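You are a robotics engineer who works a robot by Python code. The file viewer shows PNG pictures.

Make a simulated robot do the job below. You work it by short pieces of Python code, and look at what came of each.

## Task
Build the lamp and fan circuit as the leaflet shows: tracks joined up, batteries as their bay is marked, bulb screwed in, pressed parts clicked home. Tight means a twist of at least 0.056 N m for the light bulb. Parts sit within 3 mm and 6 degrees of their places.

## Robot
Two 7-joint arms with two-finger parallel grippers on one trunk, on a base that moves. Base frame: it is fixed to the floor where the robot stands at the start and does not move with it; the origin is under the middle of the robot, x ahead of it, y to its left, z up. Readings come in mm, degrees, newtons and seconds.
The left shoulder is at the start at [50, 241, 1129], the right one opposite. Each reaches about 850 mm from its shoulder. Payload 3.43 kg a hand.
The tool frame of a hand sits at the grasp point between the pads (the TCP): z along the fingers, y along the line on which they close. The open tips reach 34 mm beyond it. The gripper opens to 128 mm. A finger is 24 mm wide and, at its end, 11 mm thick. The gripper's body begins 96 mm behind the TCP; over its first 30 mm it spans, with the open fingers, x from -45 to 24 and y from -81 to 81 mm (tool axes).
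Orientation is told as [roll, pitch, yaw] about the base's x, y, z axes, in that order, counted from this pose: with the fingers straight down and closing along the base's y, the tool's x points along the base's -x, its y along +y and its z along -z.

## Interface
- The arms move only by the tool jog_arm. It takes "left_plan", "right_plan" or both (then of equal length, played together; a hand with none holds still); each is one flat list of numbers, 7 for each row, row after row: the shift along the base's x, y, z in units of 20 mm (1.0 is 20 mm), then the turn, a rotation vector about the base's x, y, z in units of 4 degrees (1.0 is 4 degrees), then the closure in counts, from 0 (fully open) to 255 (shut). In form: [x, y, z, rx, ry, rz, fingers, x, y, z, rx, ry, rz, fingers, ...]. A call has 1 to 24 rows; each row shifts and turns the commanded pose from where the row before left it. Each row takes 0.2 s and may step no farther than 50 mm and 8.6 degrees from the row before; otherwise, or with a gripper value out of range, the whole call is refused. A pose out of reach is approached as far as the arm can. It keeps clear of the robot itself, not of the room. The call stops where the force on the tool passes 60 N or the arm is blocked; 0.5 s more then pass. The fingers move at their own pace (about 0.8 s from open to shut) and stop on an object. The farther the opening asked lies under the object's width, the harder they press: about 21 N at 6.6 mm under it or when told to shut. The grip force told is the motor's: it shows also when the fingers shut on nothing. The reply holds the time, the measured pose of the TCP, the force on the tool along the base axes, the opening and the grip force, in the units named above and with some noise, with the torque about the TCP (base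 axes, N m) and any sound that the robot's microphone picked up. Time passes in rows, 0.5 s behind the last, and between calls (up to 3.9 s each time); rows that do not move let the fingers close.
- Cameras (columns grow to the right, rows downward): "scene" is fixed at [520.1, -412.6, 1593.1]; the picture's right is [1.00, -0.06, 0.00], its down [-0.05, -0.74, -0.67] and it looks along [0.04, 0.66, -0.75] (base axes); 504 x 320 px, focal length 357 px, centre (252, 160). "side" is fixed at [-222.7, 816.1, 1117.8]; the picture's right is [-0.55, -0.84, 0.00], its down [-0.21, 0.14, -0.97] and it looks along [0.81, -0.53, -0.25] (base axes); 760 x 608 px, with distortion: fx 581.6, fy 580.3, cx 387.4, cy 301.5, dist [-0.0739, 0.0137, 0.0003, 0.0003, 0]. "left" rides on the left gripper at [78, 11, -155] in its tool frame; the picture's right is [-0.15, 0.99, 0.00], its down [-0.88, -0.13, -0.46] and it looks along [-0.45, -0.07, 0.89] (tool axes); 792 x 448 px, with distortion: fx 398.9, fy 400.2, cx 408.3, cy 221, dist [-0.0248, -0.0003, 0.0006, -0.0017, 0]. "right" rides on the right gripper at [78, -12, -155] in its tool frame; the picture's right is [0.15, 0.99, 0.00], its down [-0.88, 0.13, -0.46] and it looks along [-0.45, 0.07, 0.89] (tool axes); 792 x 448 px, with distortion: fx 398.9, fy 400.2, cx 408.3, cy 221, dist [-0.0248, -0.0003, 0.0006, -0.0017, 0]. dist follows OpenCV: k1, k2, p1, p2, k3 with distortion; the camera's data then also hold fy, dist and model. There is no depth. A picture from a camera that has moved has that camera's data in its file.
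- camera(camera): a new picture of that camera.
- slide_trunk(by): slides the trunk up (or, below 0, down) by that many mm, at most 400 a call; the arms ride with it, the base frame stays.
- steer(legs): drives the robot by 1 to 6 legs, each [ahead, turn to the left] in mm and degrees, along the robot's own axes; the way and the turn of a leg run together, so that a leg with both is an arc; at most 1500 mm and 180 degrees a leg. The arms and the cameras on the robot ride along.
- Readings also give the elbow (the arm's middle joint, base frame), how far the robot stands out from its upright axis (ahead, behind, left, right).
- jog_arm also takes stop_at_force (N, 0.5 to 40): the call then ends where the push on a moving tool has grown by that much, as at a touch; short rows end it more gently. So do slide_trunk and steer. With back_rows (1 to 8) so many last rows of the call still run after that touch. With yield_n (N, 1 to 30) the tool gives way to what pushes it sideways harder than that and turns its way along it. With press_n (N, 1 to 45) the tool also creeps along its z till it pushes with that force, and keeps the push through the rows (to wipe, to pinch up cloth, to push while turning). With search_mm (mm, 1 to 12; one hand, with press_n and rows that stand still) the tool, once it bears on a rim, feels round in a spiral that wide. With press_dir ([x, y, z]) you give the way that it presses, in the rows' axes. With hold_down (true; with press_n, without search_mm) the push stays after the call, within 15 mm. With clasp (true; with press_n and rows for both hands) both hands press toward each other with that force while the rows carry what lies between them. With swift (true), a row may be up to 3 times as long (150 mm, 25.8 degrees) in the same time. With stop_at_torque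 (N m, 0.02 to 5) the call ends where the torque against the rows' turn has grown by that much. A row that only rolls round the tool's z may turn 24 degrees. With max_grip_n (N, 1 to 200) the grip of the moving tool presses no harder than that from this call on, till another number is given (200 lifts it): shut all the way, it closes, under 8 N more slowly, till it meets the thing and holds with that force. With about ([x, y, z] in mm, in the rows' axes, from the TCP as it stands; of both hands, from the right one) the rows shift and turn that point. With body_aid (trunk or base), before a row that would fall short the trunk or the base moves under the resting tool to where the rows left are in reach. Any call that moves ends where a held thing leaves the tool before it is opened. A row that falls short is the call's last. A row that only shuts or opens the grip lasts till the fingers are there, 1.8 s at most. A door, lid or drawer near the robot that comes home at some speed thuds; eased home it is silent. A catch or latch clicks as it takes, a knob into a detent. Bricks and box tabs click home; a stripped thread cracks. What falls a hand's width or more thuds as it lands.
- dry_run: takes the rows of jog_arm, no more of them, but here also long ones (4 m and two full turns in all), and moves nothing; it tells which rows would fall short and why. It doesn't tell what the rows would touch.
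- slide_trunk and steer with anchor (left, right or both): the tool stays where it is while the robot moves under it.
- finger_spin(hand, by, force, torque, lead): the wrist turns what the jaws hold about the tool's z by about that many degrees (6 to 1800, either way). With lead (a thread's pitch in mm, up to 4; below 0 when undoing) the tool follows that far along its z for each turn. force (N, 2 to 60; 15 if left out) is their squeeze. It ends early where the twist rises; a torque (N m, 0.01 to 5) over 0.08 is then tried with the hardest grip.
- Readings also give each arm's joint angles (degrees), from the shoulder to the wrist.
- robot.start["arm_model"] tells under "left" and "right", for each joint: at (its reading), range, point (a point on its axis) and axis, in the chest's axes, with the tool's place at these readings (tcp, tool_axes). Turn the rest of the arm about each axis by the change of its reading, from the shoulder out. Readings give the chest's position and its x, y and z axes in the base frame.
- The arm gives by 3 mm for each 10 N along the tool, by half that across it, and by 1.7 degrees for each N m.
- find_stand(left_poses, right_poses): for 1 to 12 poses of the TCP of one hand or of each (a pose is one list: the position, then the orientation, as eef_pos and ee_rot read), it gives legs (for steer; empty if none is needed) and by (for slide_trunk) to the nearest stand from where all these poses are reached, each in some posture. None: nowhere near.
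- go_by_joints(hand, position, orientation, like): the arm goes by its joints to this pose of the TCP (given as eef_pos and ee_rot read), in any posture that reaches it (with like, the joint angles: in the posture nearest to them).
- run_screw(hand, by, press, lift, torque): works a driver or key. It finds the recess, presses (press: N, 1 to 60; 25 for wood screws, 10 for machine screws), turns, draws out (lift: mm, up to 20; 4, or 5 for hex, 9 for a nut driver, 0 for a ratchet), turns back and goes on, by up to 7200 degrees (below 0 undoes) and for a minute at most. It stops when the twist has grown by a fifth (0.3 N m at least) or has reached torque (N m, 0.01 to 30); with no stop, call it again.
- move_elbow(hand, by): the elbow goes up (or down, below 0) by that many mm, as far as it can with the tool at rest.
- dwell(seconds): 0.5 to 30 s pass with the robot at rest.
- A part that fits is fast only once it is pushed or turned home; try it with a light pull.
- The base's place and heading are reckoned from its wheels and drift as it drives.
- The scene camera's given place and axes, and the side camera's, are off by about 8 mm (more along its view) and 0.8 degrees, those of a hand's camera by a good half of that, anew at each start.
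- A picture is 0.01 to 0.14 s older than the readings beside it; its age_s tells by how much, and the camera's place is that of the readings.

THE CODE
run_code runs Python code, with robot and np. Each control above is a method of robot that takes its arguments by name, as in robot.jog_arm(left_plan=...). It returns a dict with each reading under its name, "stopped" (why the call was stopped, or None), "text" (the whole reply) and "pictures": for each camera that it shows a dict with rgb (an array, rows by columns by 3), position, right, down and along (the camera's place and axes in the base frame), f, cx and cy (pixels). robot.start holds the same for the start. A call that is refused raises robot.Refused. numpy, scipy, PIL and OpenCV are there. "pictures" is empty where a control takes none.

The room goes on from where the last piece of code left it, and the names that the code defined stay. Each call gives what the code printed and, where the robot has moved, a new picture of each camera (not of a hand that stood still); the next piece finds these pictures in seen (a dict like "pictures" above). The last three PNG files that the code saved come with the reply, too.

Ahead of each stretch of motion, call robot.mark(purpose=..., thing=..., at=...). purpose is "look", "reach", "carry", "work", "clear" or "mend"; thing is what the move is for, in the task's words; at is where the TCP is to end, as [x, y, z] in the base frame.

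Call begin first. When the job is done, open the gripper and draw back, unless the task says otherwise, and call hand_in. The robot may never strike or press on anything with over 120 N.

Request:
begin()

```text
The code runs in /workdir/runs/start0.
time_s: 0.0
left_eef_pos: [333.5, 288.0, 1012.7]
left_ee_rot: [0.0, -0.1, 0.1]
left_force: [0.8, 0.6, 0.2]
left_moment: [-0.04, 0.02, 0.03]
left_opening: 128.0
left_finger_force: 0.0
left_joint angles: [-18.6, 122.2, 32.8, 126.3, 120.7, -80.5, 48.1]
left_elbow: [122.1, 497.3, 1289.8]
right_eef_pos: [304.5, -4.3, 1083.1]
right_ee_rot: [0.0, 0.1, -0.1]
right_force: [-0.3, -0.3, 0.4]
right_moment: [0.01, 0.01, 0.03]
right_opening: 128.0
right_finger_force: 0.0
right_joint angles: [108.1, 12.4, -70.9, 106.5, -65.6, 105.8, -79.4]
right_elbow: [340.5, -289.8, 1230.8]
trunk travel left (down, up): [-300.0, 101.0]
robot x, y, heading: [0.4, -0.3, -0.2]
stands out: [403.0, 280.0, 571.0, 347.0]
chest position: [0.7, 0.2, 1129.1]
chest axes: [[1.0, 0.0, 0.0], [0.0, 1.0, 0.0], [0.0, 0.0, 1.0]]
at 0 s; pictures: scene, right, left, side
```

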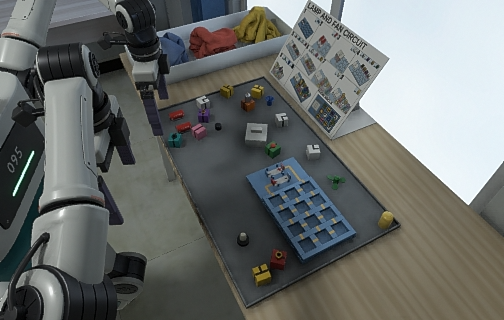

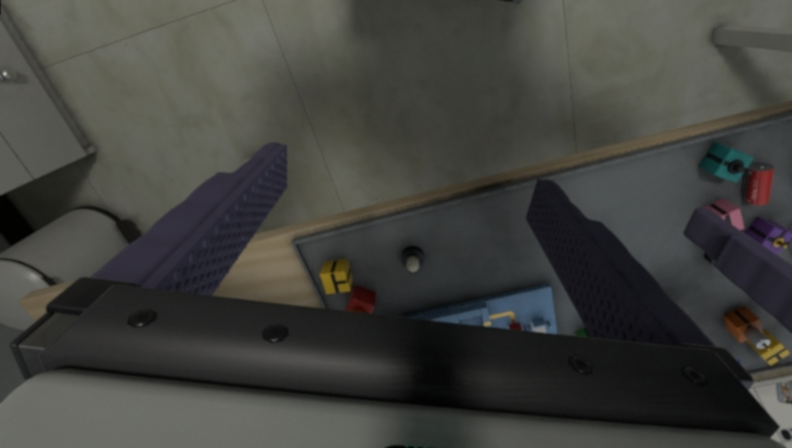

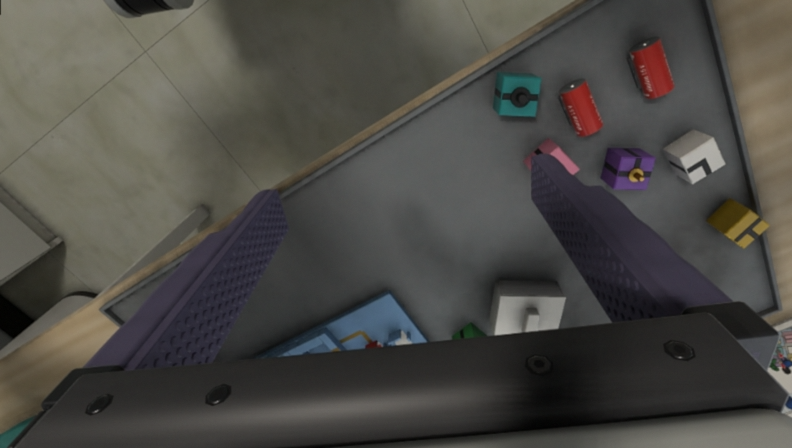

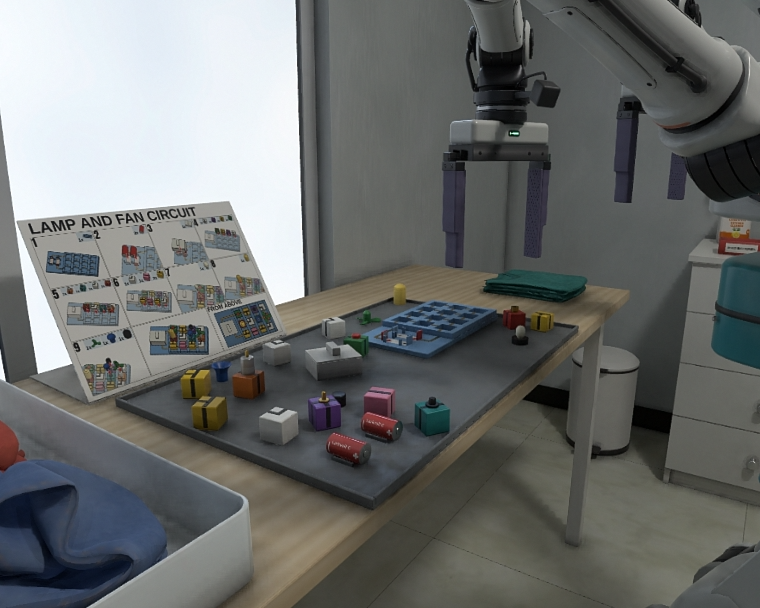

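```python
import cv2
from PIL import Image
S=robot.start
print(S.keys())
for k,v in S['pictures'].items():
    print(k,{a:(b if a!='rgb' else b.shape) for a,b in v.items()})
print(S['arm_model'])
def up(img,box,s,name):
    x0,y0,x1,y1=box
    im=Image.fromarray(img[y0:y1,x0:x1]).resize((int((x1-x0)*s),int((y1-y0)*s)),Image.BICUBIC); im.save(name)
up(S['pictures']['side']['rgb'],(10,190,300,410),5,'a.png')
up(S['pictures']['scene']['rgb'],(140,0,420,320),4,'b.png')
up(S['pictures']['side']['rgb'],(160,270,590,480),3.5,'c.png')
```

```text
dict_keys(['stopped', 'text', 'time_s', 'left_eef_pos', 'left_ee_rot', 'left_force', 'left_moment', 'left_opening', 'left_finger_force', 'left_joint angles', 'left_elbow', 'right_eef_pos', 'right_ee_rot', 'right_force', 'right_moment', 'right_opening', 'right_finger_force', 'right_joint angles', 'right_elbow', 'trunk travel left (down, up)', 'robot x, y, heading', 'stands out', 'chest position', 'chest axes', 'pictures', 'arm_model'])
scene {'position': array([ 520.1, -412.6, 1593.1]), 'right': array([ 0.9979, -0.0642,  0.    ]), 'down': array([-0.0479, -0.7443, -0.6661]), 'along': array([ 0.0428,  0.6648, -0.7458]), 'f': 356.8, 'cx': 252.0, 'cy': 160.0, 'age_s': 0.089, 'rgb': (320, 504, 3)}
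right {'position': array([ 228.7,  -17. , 1238.5]), 'right': array([-1.456e-01,  9.893e-01,  9.000e-04]), 'down': array([0.8809, 0.1293, 0.4555]), 'along': array([ 0.4505,  0.0671, -0.8903]), 'f': 398.9, 'cx': 408.3, 'cy': 221.0, 'fy': 400.2, 'dist': array([-0.0248, -0.0003,  0.0006, -0.0017,  0.    ]), 'model': 'radial', 'age_s': 0.088, 'rgb': (448, 792, 3)}
left {'position': array([ 255.5,  298.5, 1168.4]), 'right': array([ 1.450e-01,  9.894e-01, -7.000e-04]), 'down': array([ 0.88  , -0.1287,  0.4574]), 'along': array([ 0.4524, -0.067 , -0.8893]), 'f': 398.9, 'cx': 408.3, 'cy': 221.0, 'fy': 400.2, 'dist': array([-0.0248, -0.0003,  0.0006, -0.0017,  0.    ]), 'model': 'radial', 'age_s': 0.104, 'rgb': (448, 792, 3)}
side {'position': array([-222.7,  816.1, 1117.8]), 'right': array([-0.5493, -0.8356,  0.    ]), 'down': array([-0.2078,  0.1366, -0.9686]), 'along': array([ 0.8094, -0.532 , -0.2486]), 'f': 581.6, 'cx': 387.4, 'cy': 301.5, 'fy': 580.3, 'dist': array([-0.0739,  0.0137,  0.0003,  0.0003,  0.    ]), 'model': 'radial', 'age_s': 0.107, 'rgb': (608, 760, 3)}
{'left': {'at': [-18.64, 122.15, 32.79, 126.28, 120.74, -80.48, 48.11], 'range': [[-66.0, 170.0], [-23.0, 147.0], [-147.0, 147.0], [2.0, 144.0], [-164.0, 164.0], [-115.0, 115.0], [-172.0, 172.0]], 'point': [[50.0, 176.7, 0.0], [50.0, 241.1, 0.0], [65.8, 319.9, 46.9], [121.6, 497.8, 159.6], [198.8, 437.7, 153.9], [333.4, 288.1, 120.3], [333.4, 288.1, 65.3]], 'axis': [[0.0, -1.0, 0.0], [0.9475, 0.0, -0.3197], [-0.1701, -0.8466, -0.5043], [0.2856, 0.4474, -0.8475], [-0.6596, 0.7333, 0.1649], [-0.7436, -0.6687, -0.0005], [-0.0007, 0.0001, 1.0]], 'slides': [False, False, False, False, False, False, False], 'tcp': [333.5, 288.1, -115.7], 'tool_axes': [[-1.0, -0.0014, -0.0007], [-0.0014, 1.0, -0.0001], [0.0007, -0.0001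, -1.0]]}, 'right': {'at': [108.1, 12.4, -70.86, 106.52, -65.59, 105.84, -79.38], 'range': [[-66.0, 170.0], [-23.0, 147.0], [-147.0, 147.0], [2.0, 144.0], [-164.0, 164.0], [-115.0, 115.0], [-172.0, 172.0]], 'point': [[50.0, -176.8, 0.0], [50.0, -241.2, 0.0], [136.3, -261.1, 28.2], [339.6, -289.3, 101.6], [340.9, -197.3, 135.7], [304.9, -4.4, 191.4], [304.9, -4.4, 136.4]], 'axis': [[0.0, -1.0, 0.0], [0.3107, 0.0, -0.9505], [0.9283, -0.2147, 0.3034], [-0.3604, -0.3203, 0.8761], [-0.1768, 0.9456, 0.273], [-0.983, -0.1838, 0.0002], [-0.0002, 0.0, -1.0]], 'slides': [False, False, False, False, False, False, False], 'tcp': [304.8, -4.4, -44.6], 'tool_axes': [[-1.0, 0.0005, 0.0002], [0.0005, 1.0, 0.0], [-0.0002, 0.0, -1.0]]}}
at 0 s; pictures: a.png, b.png, c.png
```

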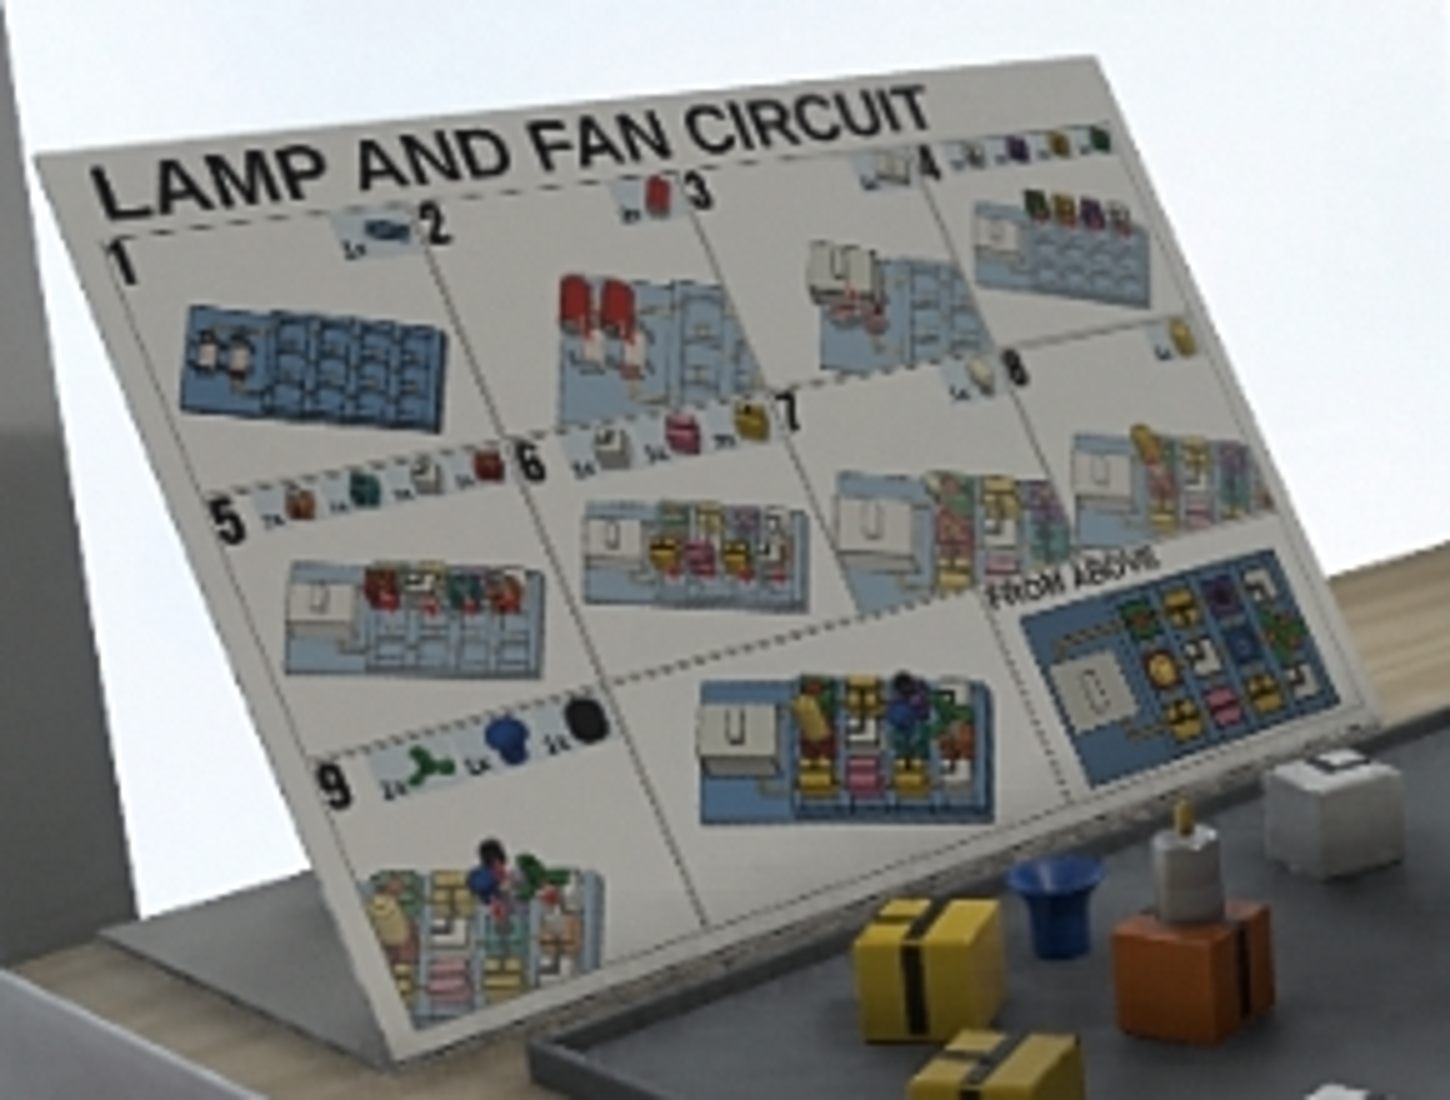

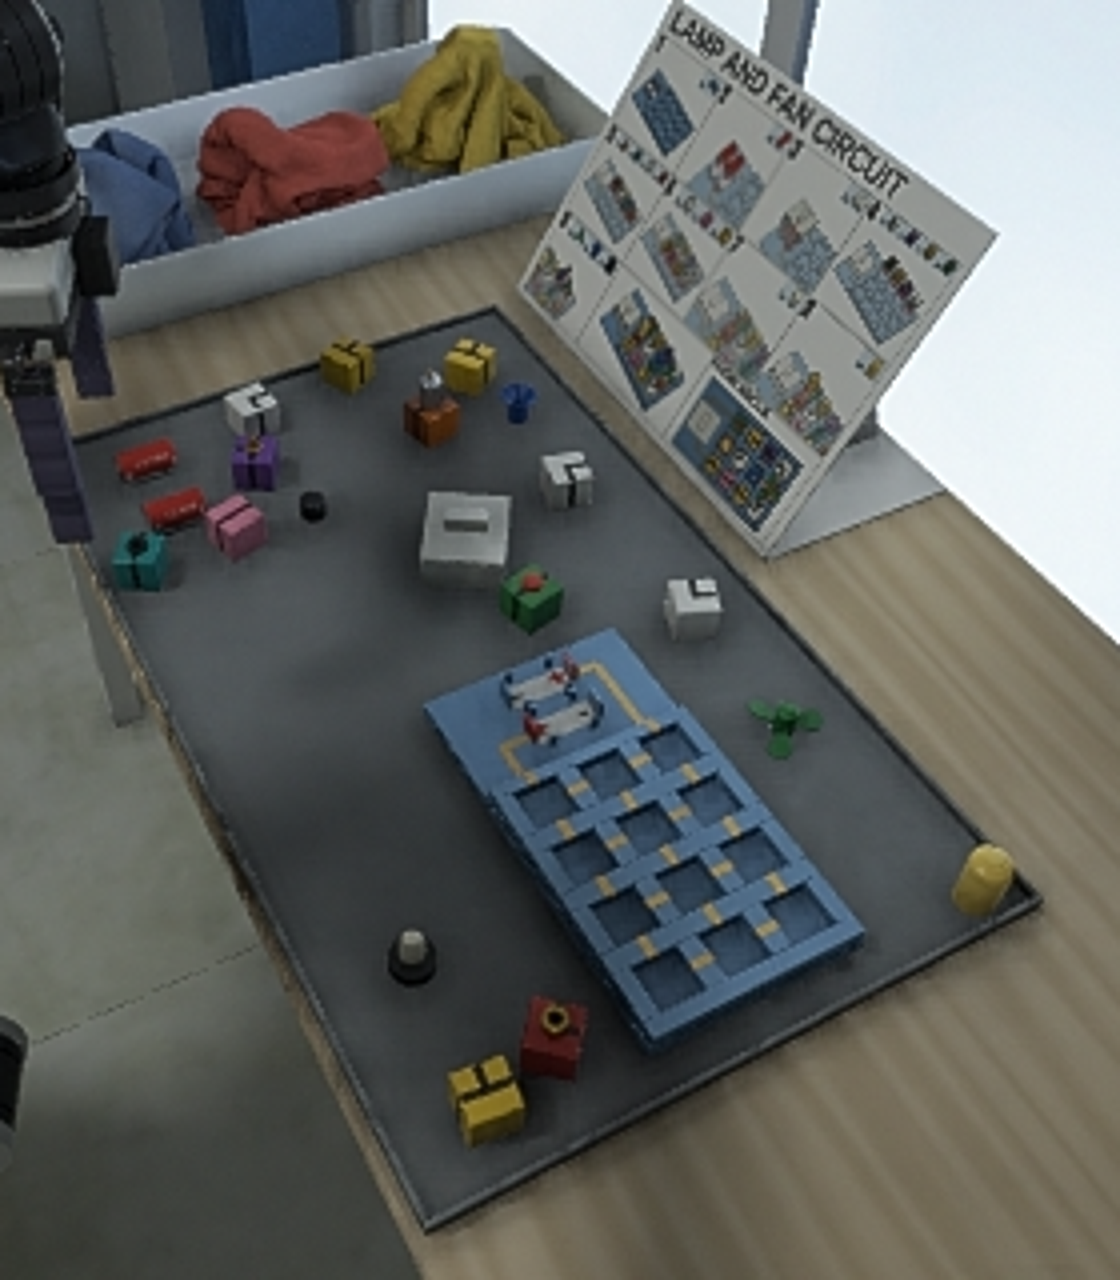

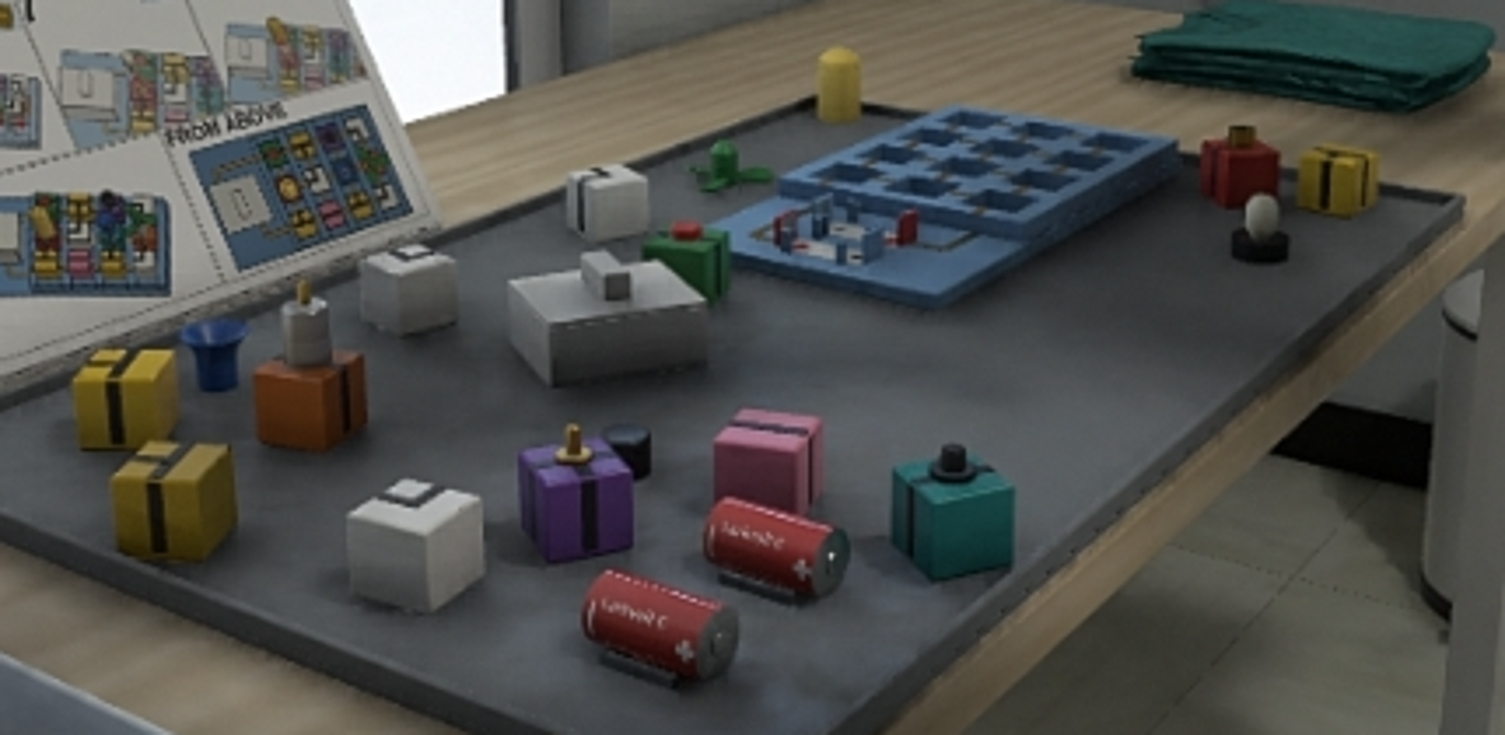

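```python
def grab(cam,n=8):
    acc=None
    for i in range(n):
        r=robot.camera(camera=cam); p=r['pictures'][cam]
        acc=p['rgb'].astype(float) if acc is None else acc+p['rgb']
    p=dict(p); p['rgb']=np.clip(acc/n,0,255).round().astype(np.uint8); p['f32']=(acc/n).astype(np.float32)
    return p
P0={c:grab(c,16) for c in ['scene','side','left','right']}
print(robot.camera(camera='side')['text'])
src=np.float32([[10+36/5,190+156/5],[10+1094/5,190+55/5],[10+1378/5,190+722/5],[10+394/5,190+1060/5]])-0.5
W,H=1500,1060
M=cv2.getPerspectiveTransform(src,np.float32([[0,0],[W,0],[W,H],[0,H]]))
Image.fromarray(cv2.warpPerspective(P0['side']['rgb'],M,(W,H),flags=cv2.INTER_LANCZOS4)).save('a.png')
src=np.float32([[140+677/4,-1/4],[140+998/4,235/4],[140+768/4,556/4],[140+518/4,291/4]])-0.5
M=cv2.getPerspectiveTransform(src,np.float32([[0,0],[W,0],[W,H],[0,H]]))
Image.fromarray(cv2.warpPerspective(P0['scene']['rgb'],M,(W,H),flags=cv2.INTER_LANCZOS4)).save('b.png')
up(P0['left']['rgb'],(460,0,792,360),4,'c.png')
```

```text
taken
at 0 s; pictures: a.png, b.png, c.png
```

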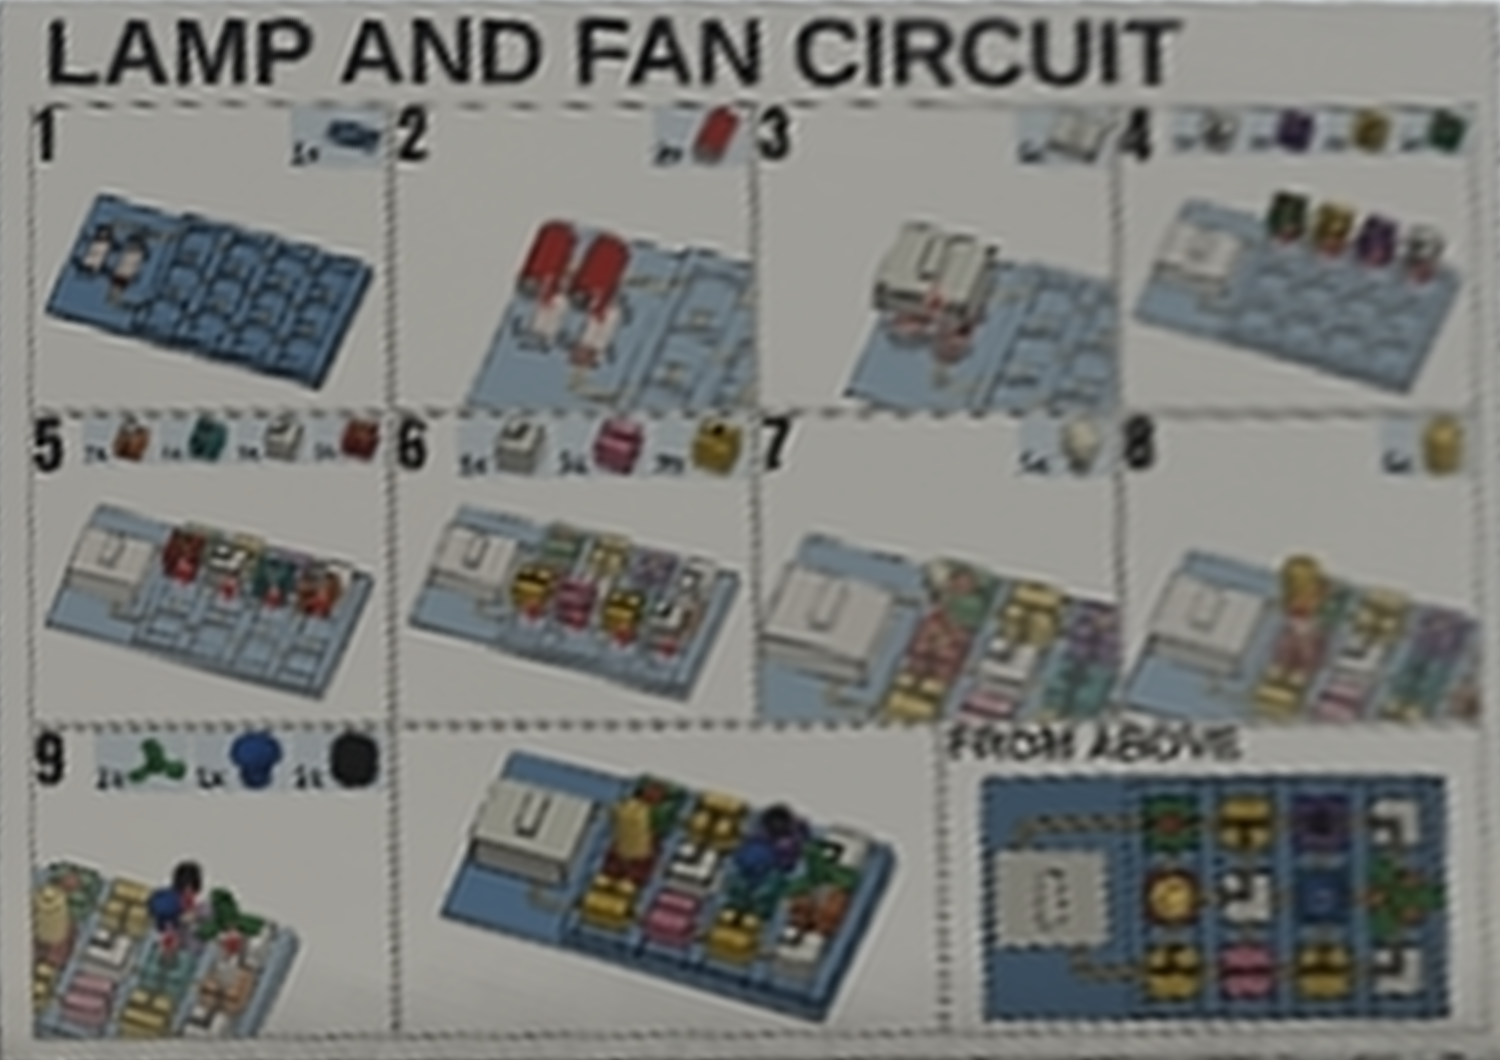

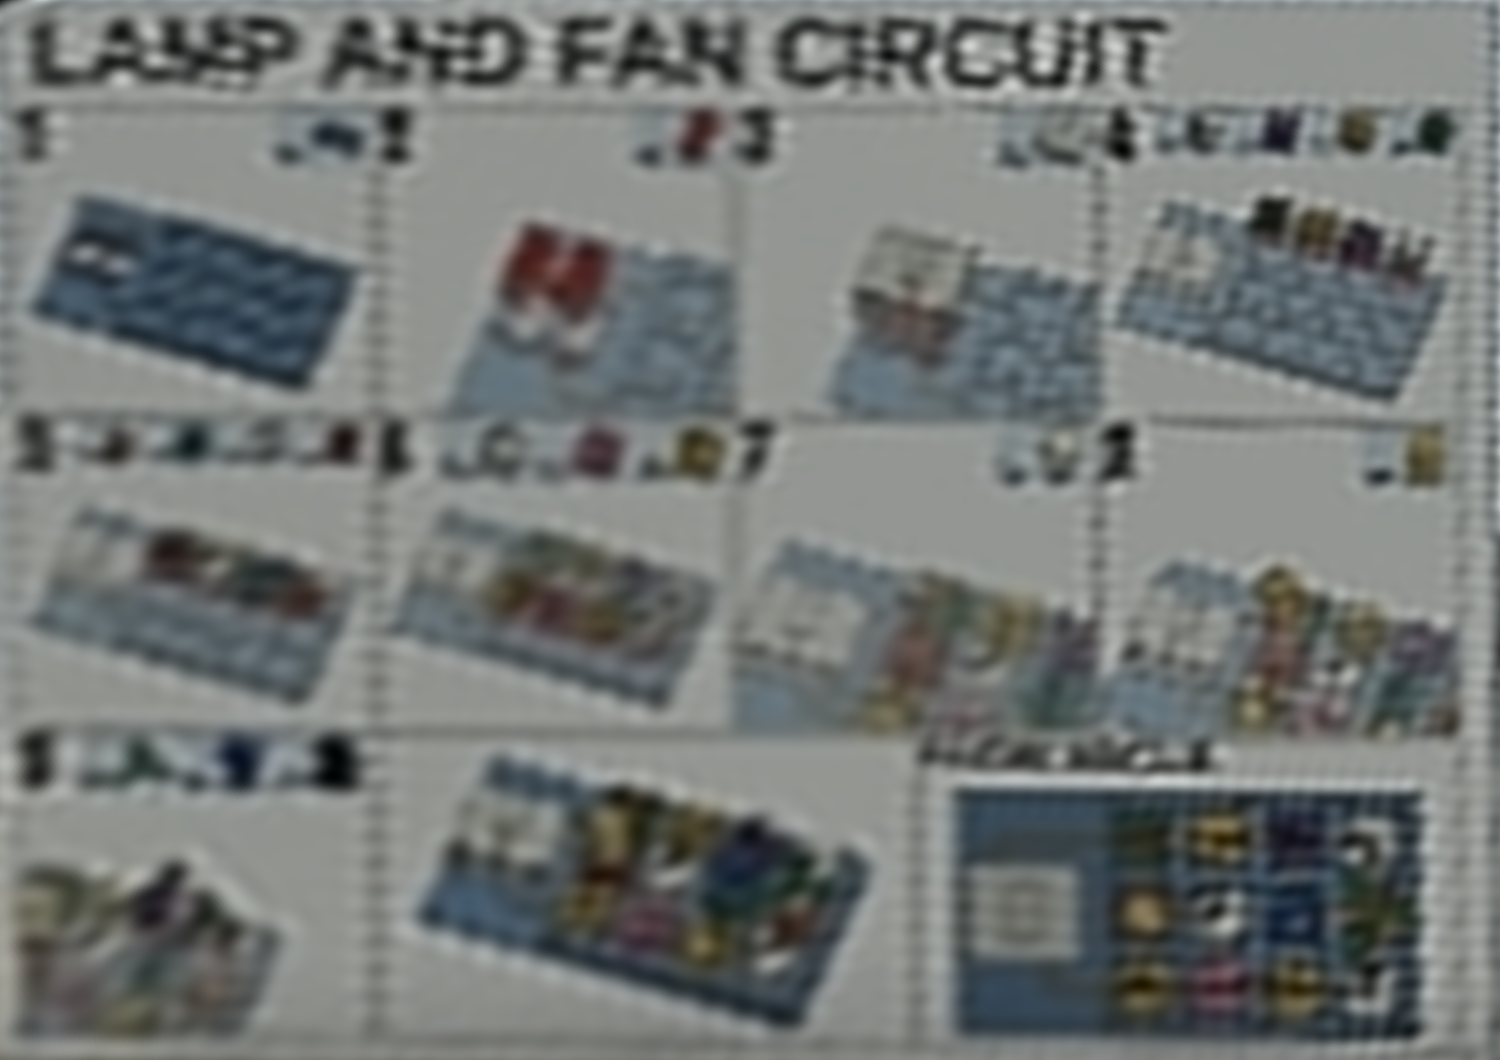

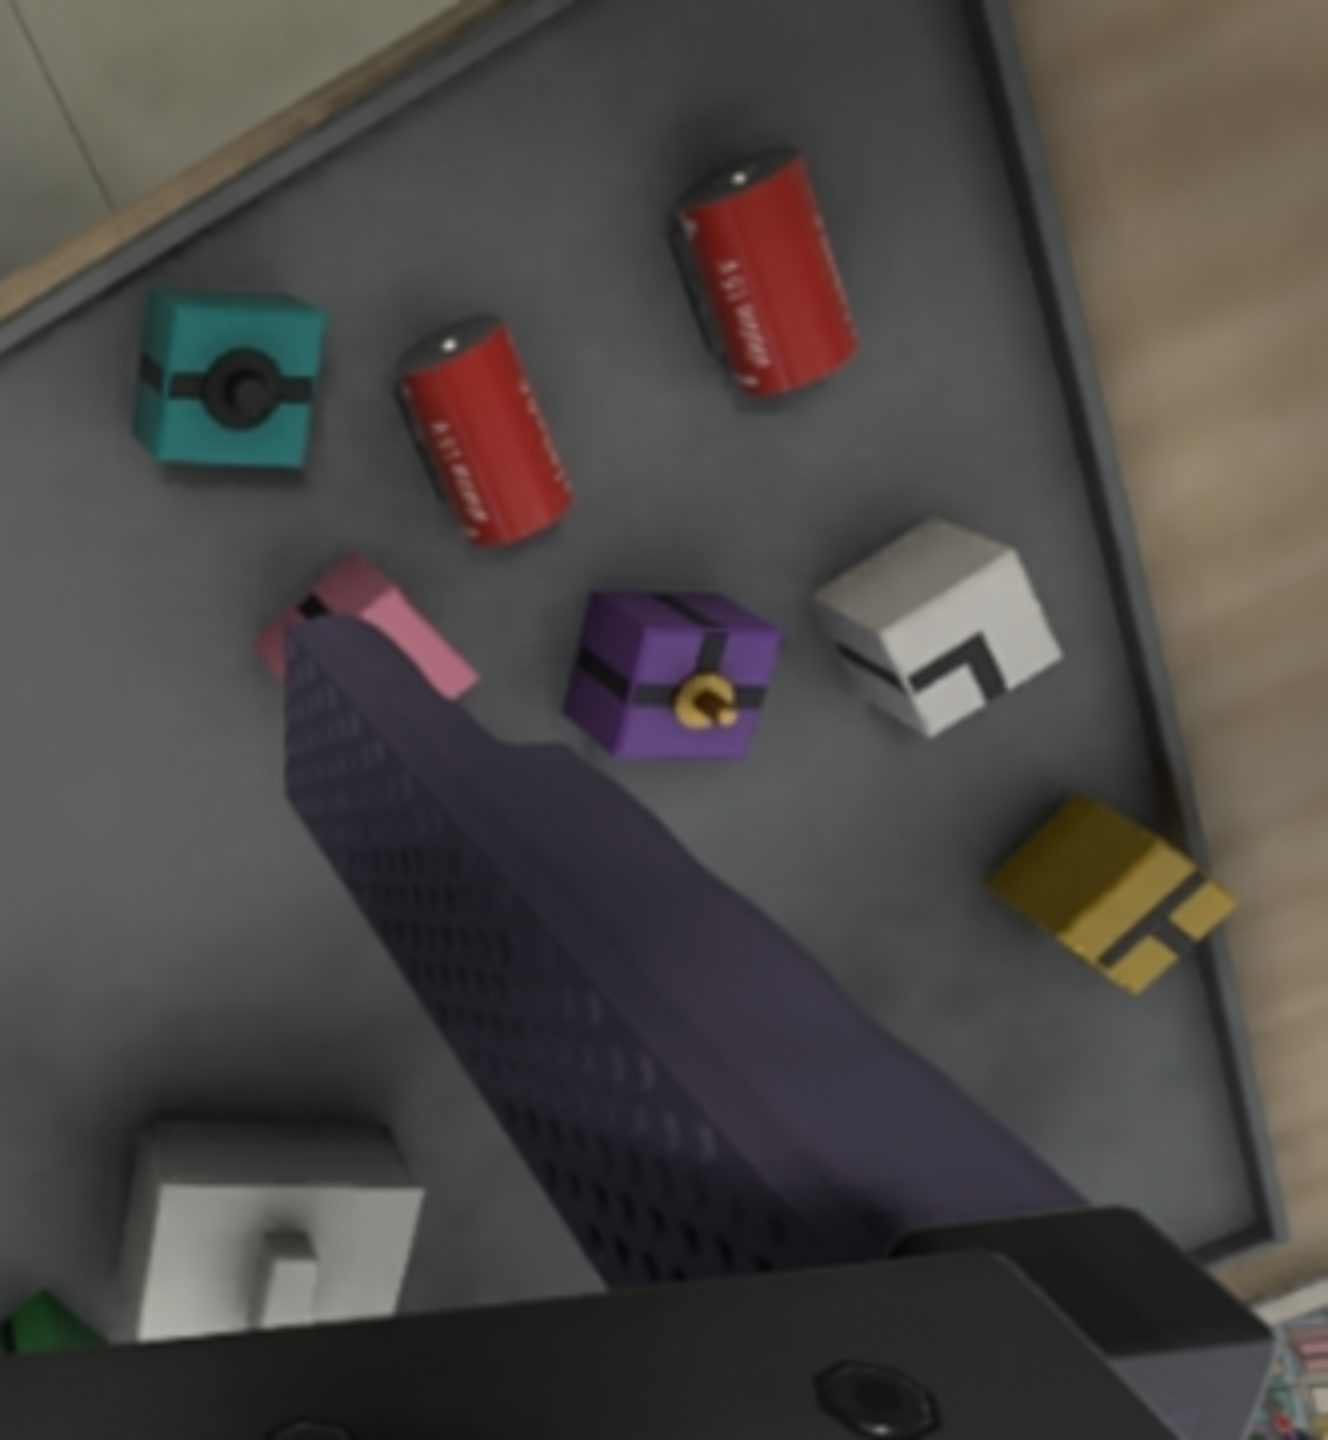

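```python
from scipy.spatial.transform import Rotation as Rot
from scipy.optimize import least_squares
np.set_printoptions(precision=2,suppress=True,linewidth=160)
def KD(p):
    K=np.array([[p['f'],0,p['cx']],[0,p.get('fy',p['f']),p['cy']],[0,0,1.]])
    return K,np.array(p.get('dist',np.zeros(5)),float)
def Rc(p):
    R=np.array([p['right'],p['down'],p['along']],float)
    u,s,vt=np.linalg.svd(R); return u@vt
def ray(p,uv):
    K,D=KD(p); n=cv2.undistortPoints(np.array([[uv]],float),K,D)[0,0]
    d=Rc(p).T@np.array([n[0],n[1],1]); return d/np.linalg.norm(d)
def proj(p,X):
    K,D=KD(p); X=np.atleast_2d(np.array(X,float)); c=(X-p['position'])@Rc(p).T
    x=c[:,0]/c[:,2]; y=c[:,1]/c[:,2]; r2=x*x+y*y
    k=1+D[0]*r2+D[1]*r2*r2+D[4]*r2**3
    xd=x*k+2*D[2]*x*y+D[3]*(r2+2*x*x); yd=y*k+D[2]*(r2+2*y*y)+2*D[3]*x*y
    return np.stack([K[0,0]*xd+K[0,2],K[1,1]*yd+K[1,2]],1)
def onz(p,uv,z):
    d=ray(p,uv); return p['position']+d*(z-p['position'][2])/d[2]
def tri(obs):
    A=np.zeros((3,3));b=np.zeros(3)
    for p,uv in obs:
        d=ray(p,uv);M=np.eye(3)-np.outer(d,d);A+=M;b+=M@p['position']
    X=np.linalg.solve(A,b); return X,[np.linalg.norm(proj(p,X)[0]-uv).round(1) for p,uv in obs]
def U(x,y,x0,y0,s): return (x0+(x+.5)/s-.5,y0+(y+.5)/s-.5)
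sc=lambda x,y:(P0['scene'],U(x,y,140,0,4))
sd=lambda x,y:(P0['side'],U(x,y,160,270,3.5))
lf=lambda x,y:(P0['left'],U(x,y,460,0,4))
print('purple pin',tri([sd(573,428),lf(725,715),sc(254,440)]))
print('teal pin',tri([sd(954,449),lf(250,395),sc(138,541)]))
print('tray far left corner',tri([lf(1280,1235),sc(497,308),(P0['side'],U(530,1045,10,190,5))]))
print('tray near right',tri([sd(1464,198),sc(427,1228),(P0['right'],(293,240)),(P0['left'],(102,309))]))
print('tray far right',tri([sd(830,97),sc(1042,900)]))
print('base corner',tri([sd(943,293),sc(424,706),(P0['right'],(551,287)),(P0['left'],(390,293))]))
print('base corner2',tri([sd(1177,140),sc(652,1040)]))
print('base corner3',tri([sd(955,106),sc(864,932)]))
print('bulb top',tri([sd(1262,195),sc(412,938),(P0['right'],(413,265))]))
print('motor pin',tri([sd(304,283),sc(430,372)]))
print('cover corner',tri([sd(708,303),sc(423,538+20),lf(160,1187)]))
for q in [((36,156),(677,0)),((1094,55),(998,235)),((1378,722),(768,556)),((394,1060),(518,291))]:
    print('leaflet',tri([(P0['side'],U(*q[0],10,190,5)),sc(*q[1])]))
up(P0['scene']['rgb'],(230,140,410,300),8,'a.png')
up(P0['side']['rgb'],(340,270,570,370),7,'b.png')
up(P0['right']['rgb'],(290,220,600,350),5,'c.png')
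```

```text
purple pin (array([417.23, 499.62, 819.33]), [np.float64(5.1), np.float64(5.6), np.float64(2.4)])
teal pin (array([328.92, 389.46, 816.36]), [np.float64(5.4), np.float64(5.2), np.float64(2.4)])
tray far left corner (array([640.77, 724.4 , 780.19]), [np.float64(5.8), np.float64(2.4), np.float64(4.7)])
tray near right (array([ 518.27, -130.23,  775.8 ]), [np.float64(4.3), np.float64(4.5), np.float64(3.2), np.float64(2.9)])
tray far right (array([927.38,  45.62, 782.18]), [np.float64(5.7), np.float64(5.4)])
base corner (array([538.49, 235.39, 784.17]), [np.float64(3.9), np.float64(3.5), np.float64(4.3), np.float64(3.3)])
base corner2 (array([660.32, -34.9 , 794.19]), [np.float64(3.8), np.float64(3.4)])
base corner3 (array([804.47,  26.63, 795.56]), [np.float64(4.2), np.float64(3.8)])
bulb top (array([517.88,  35.29, 803.4 ]), [np.float64(2.6), np.float64(4.6), np.float64(5.2)])
motor pin (array([562.84, 551.92, 843.26]), [np.float64(4.9), np.float64(2.1)])
cover corner (array([547.44, 364.35, 805.55]), [np.float64(5.6), np.float64(3.2), np.float64(4.4)])
leaflet (array([ 797.85,  817.07, 1030.86]), [np.float64(4.7), np.float64(2.1)])
leaflet (array([ 957.69,  434.64, 1031.26]), [np.float64(3.9), np.float64(2.9)])
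leaflet (array([824.33, 382.45, 772.29]), [np.float64(5.3), np.float64(3.3)])
leaflet (array([660.7 , 762.44, 775.17]), [np.float64(4.8), np.float64(1.8)])
at 0 s; pictures: a.png, b.png, c.png
```

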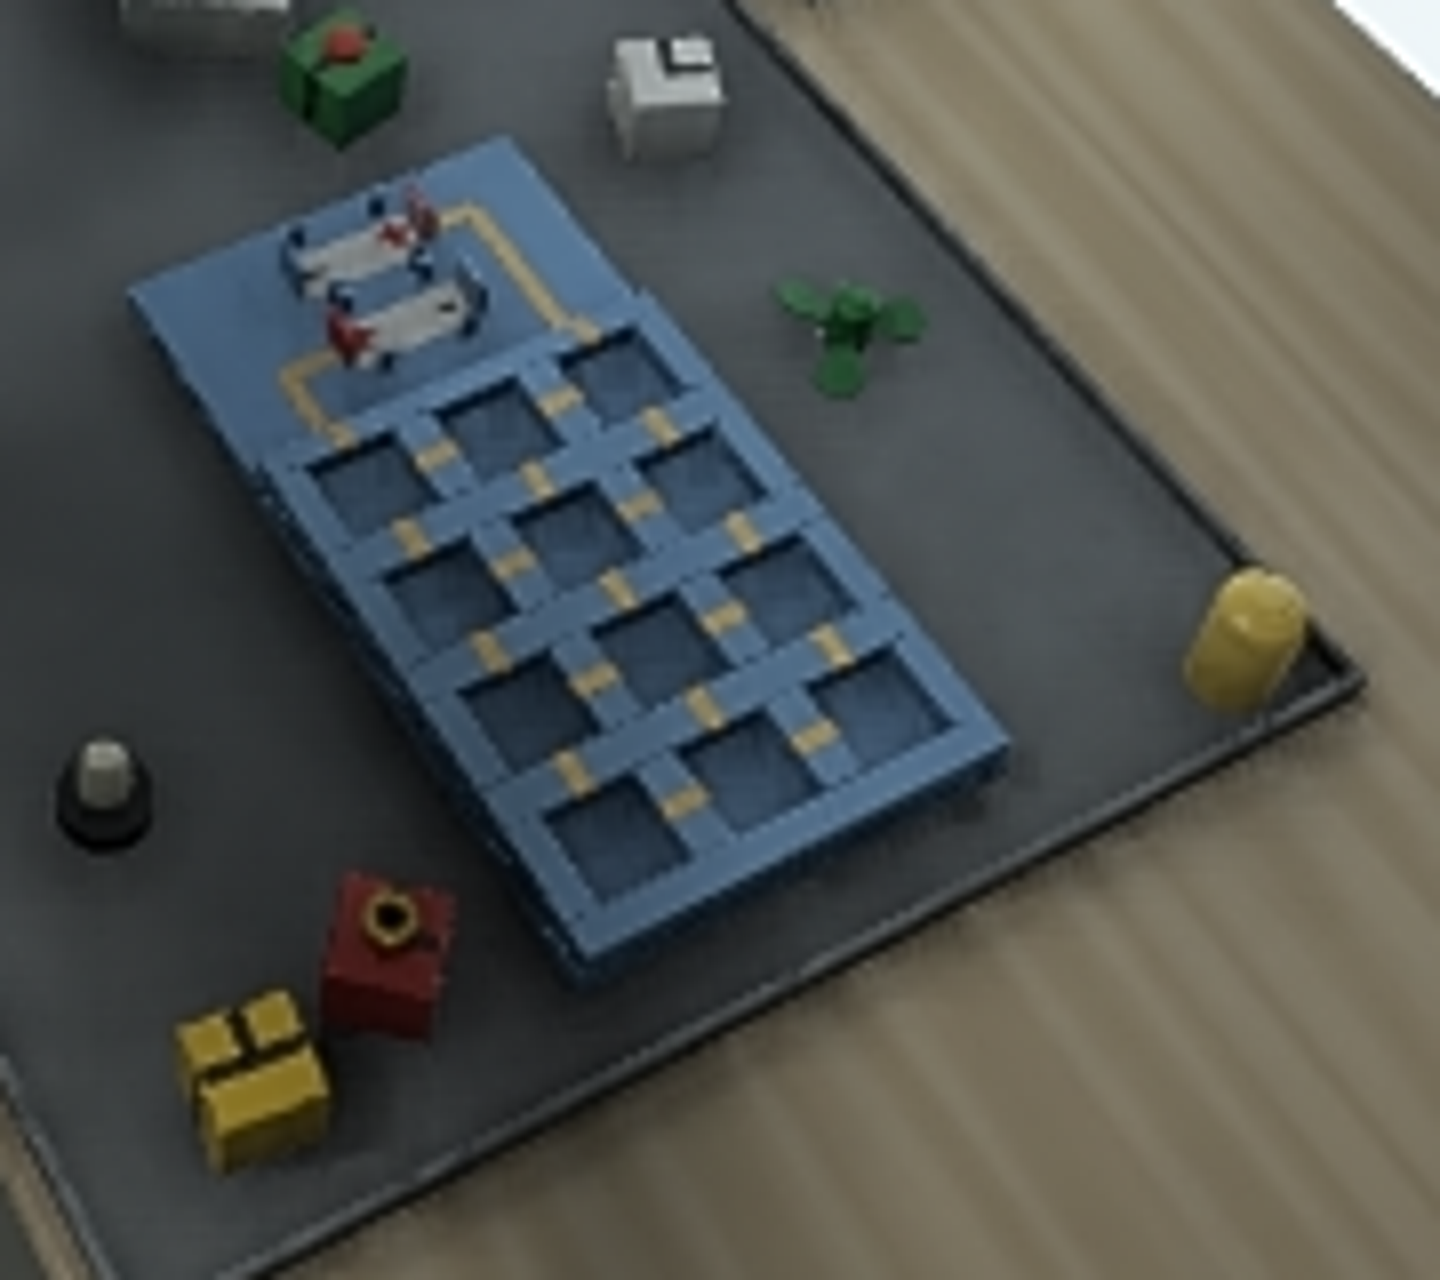

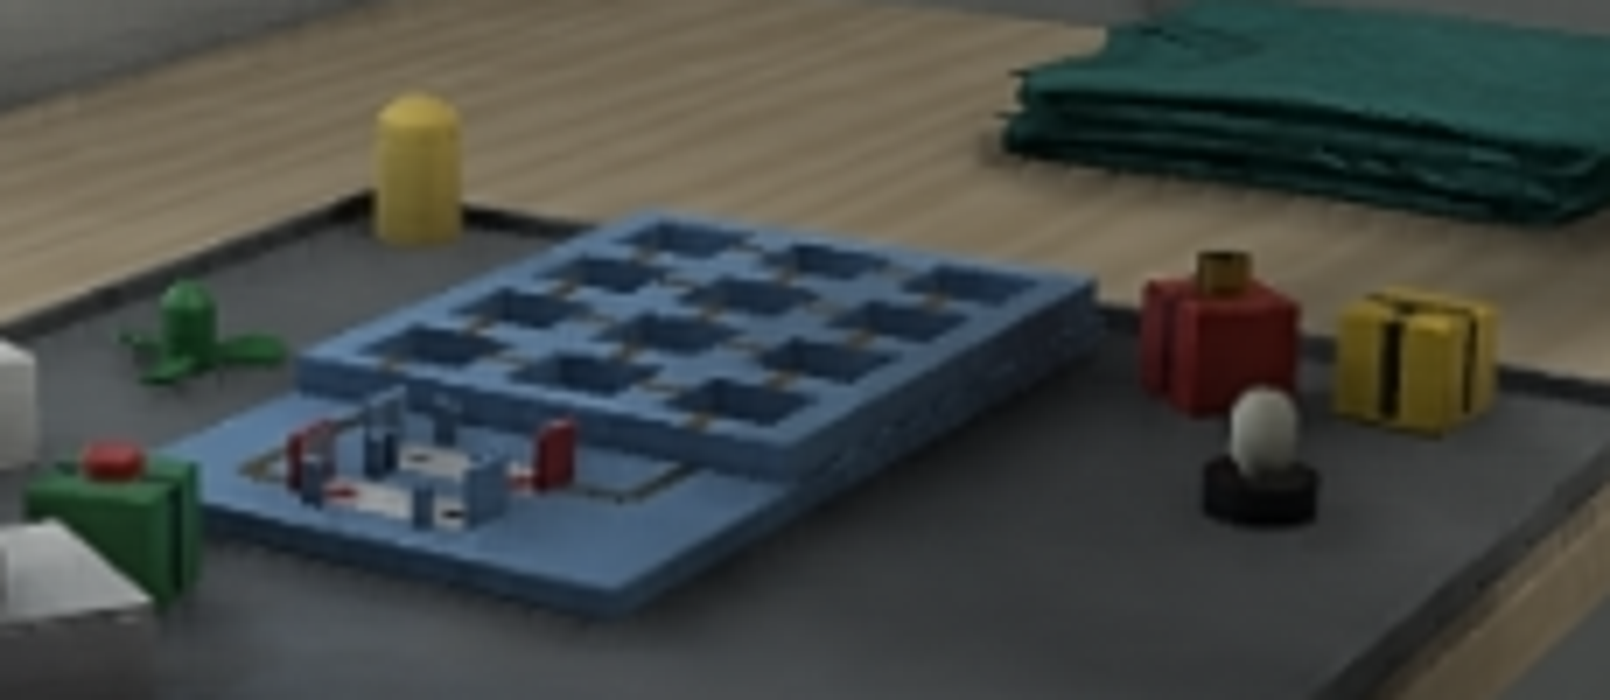

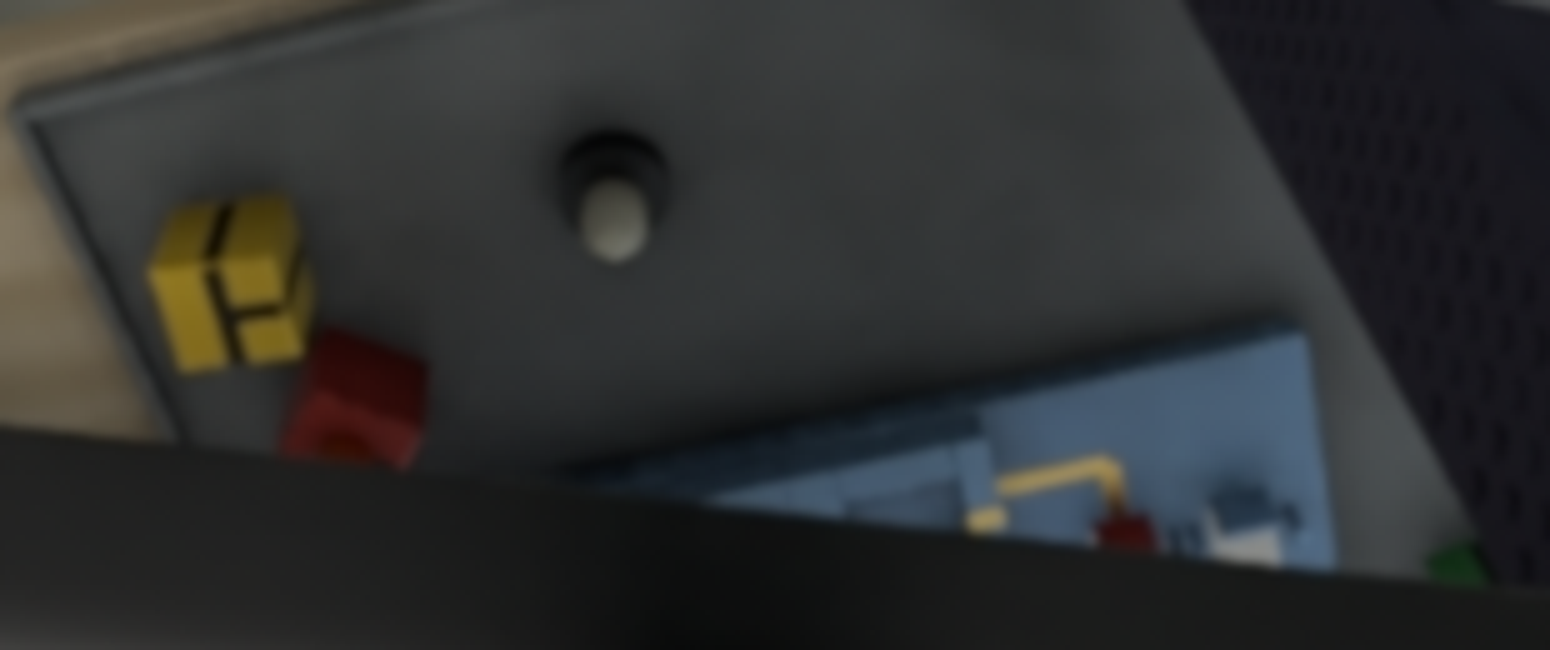

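```python
TH=np.radians(23.3)
eu=np.array([np.cos(TH),np.sin(TH),0]); ev=np.array([-np.sin(TH),np.cos(TH),0])
def W(u,v,z): return u*eu+v*ev+np.array([0,0,z])
def UV(X): return np.array([X@eu,X@ev,X[2]])
def ortho(p,z,u0,u1,v0,v1,s,grid=50,name=None,gain=1.3):
    # picture: up = +u, left = +v
    us=u1-(np.arange(int((u1-u0)*s))+.5)/s; vs=v1-(np.arange(int((v1-v0)*s))+.5)/s
    Vv,Uu=np.meshgrid(vs,us)
    X=Uu[...,None]*eu+Vv[...,None]*ev+np.array([0,0,z])
    m=proj(p,X.reshape(-1,3)).reshape(Uu.shape+(2,)).astype(np.float32)
    im=cv2.remap(p['rgb'],m[...,0],m[...,1],cv2.INTER_CUBIC)
    im=np.clip(im*gain,0,255).astype(np.uint8)
    if grid:
        for u in np.arange(np.ceil(u0/grid)*grid,u1,grid):
            y=int((u1-u)*s); cv2.putText(im,str(int(u)),(2,y),0,.45,(255,255,0),1)
            for v in np.arange(np.ceil(v0/grid)*grid,v1,grid):
                x=int((v1-v)*s); cv2.drawMarker(im,(x,y),(255,255,0),0,7,1)
        for v in np.arange(np.ceil(v0/grid)*grid,v1,grid):
            cv2.putText(im,str(int(v)),(int((v1-v)*s)-12,12),0,.45,(255,255,0),1)
    if name: Image.fromarray(im).save(name)
    return im
ortho(P0['scene'],803,400,900,-380,450,1.9,name='a.png')
up(P0['side']['rgb'],(420,60,760,400),4,'b.png')
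up(P0['scene']['rgb'],(0,0,200,320),4,'c.png')
```

```text
at 0 s; pictures: a.png, b.png, c.png
```

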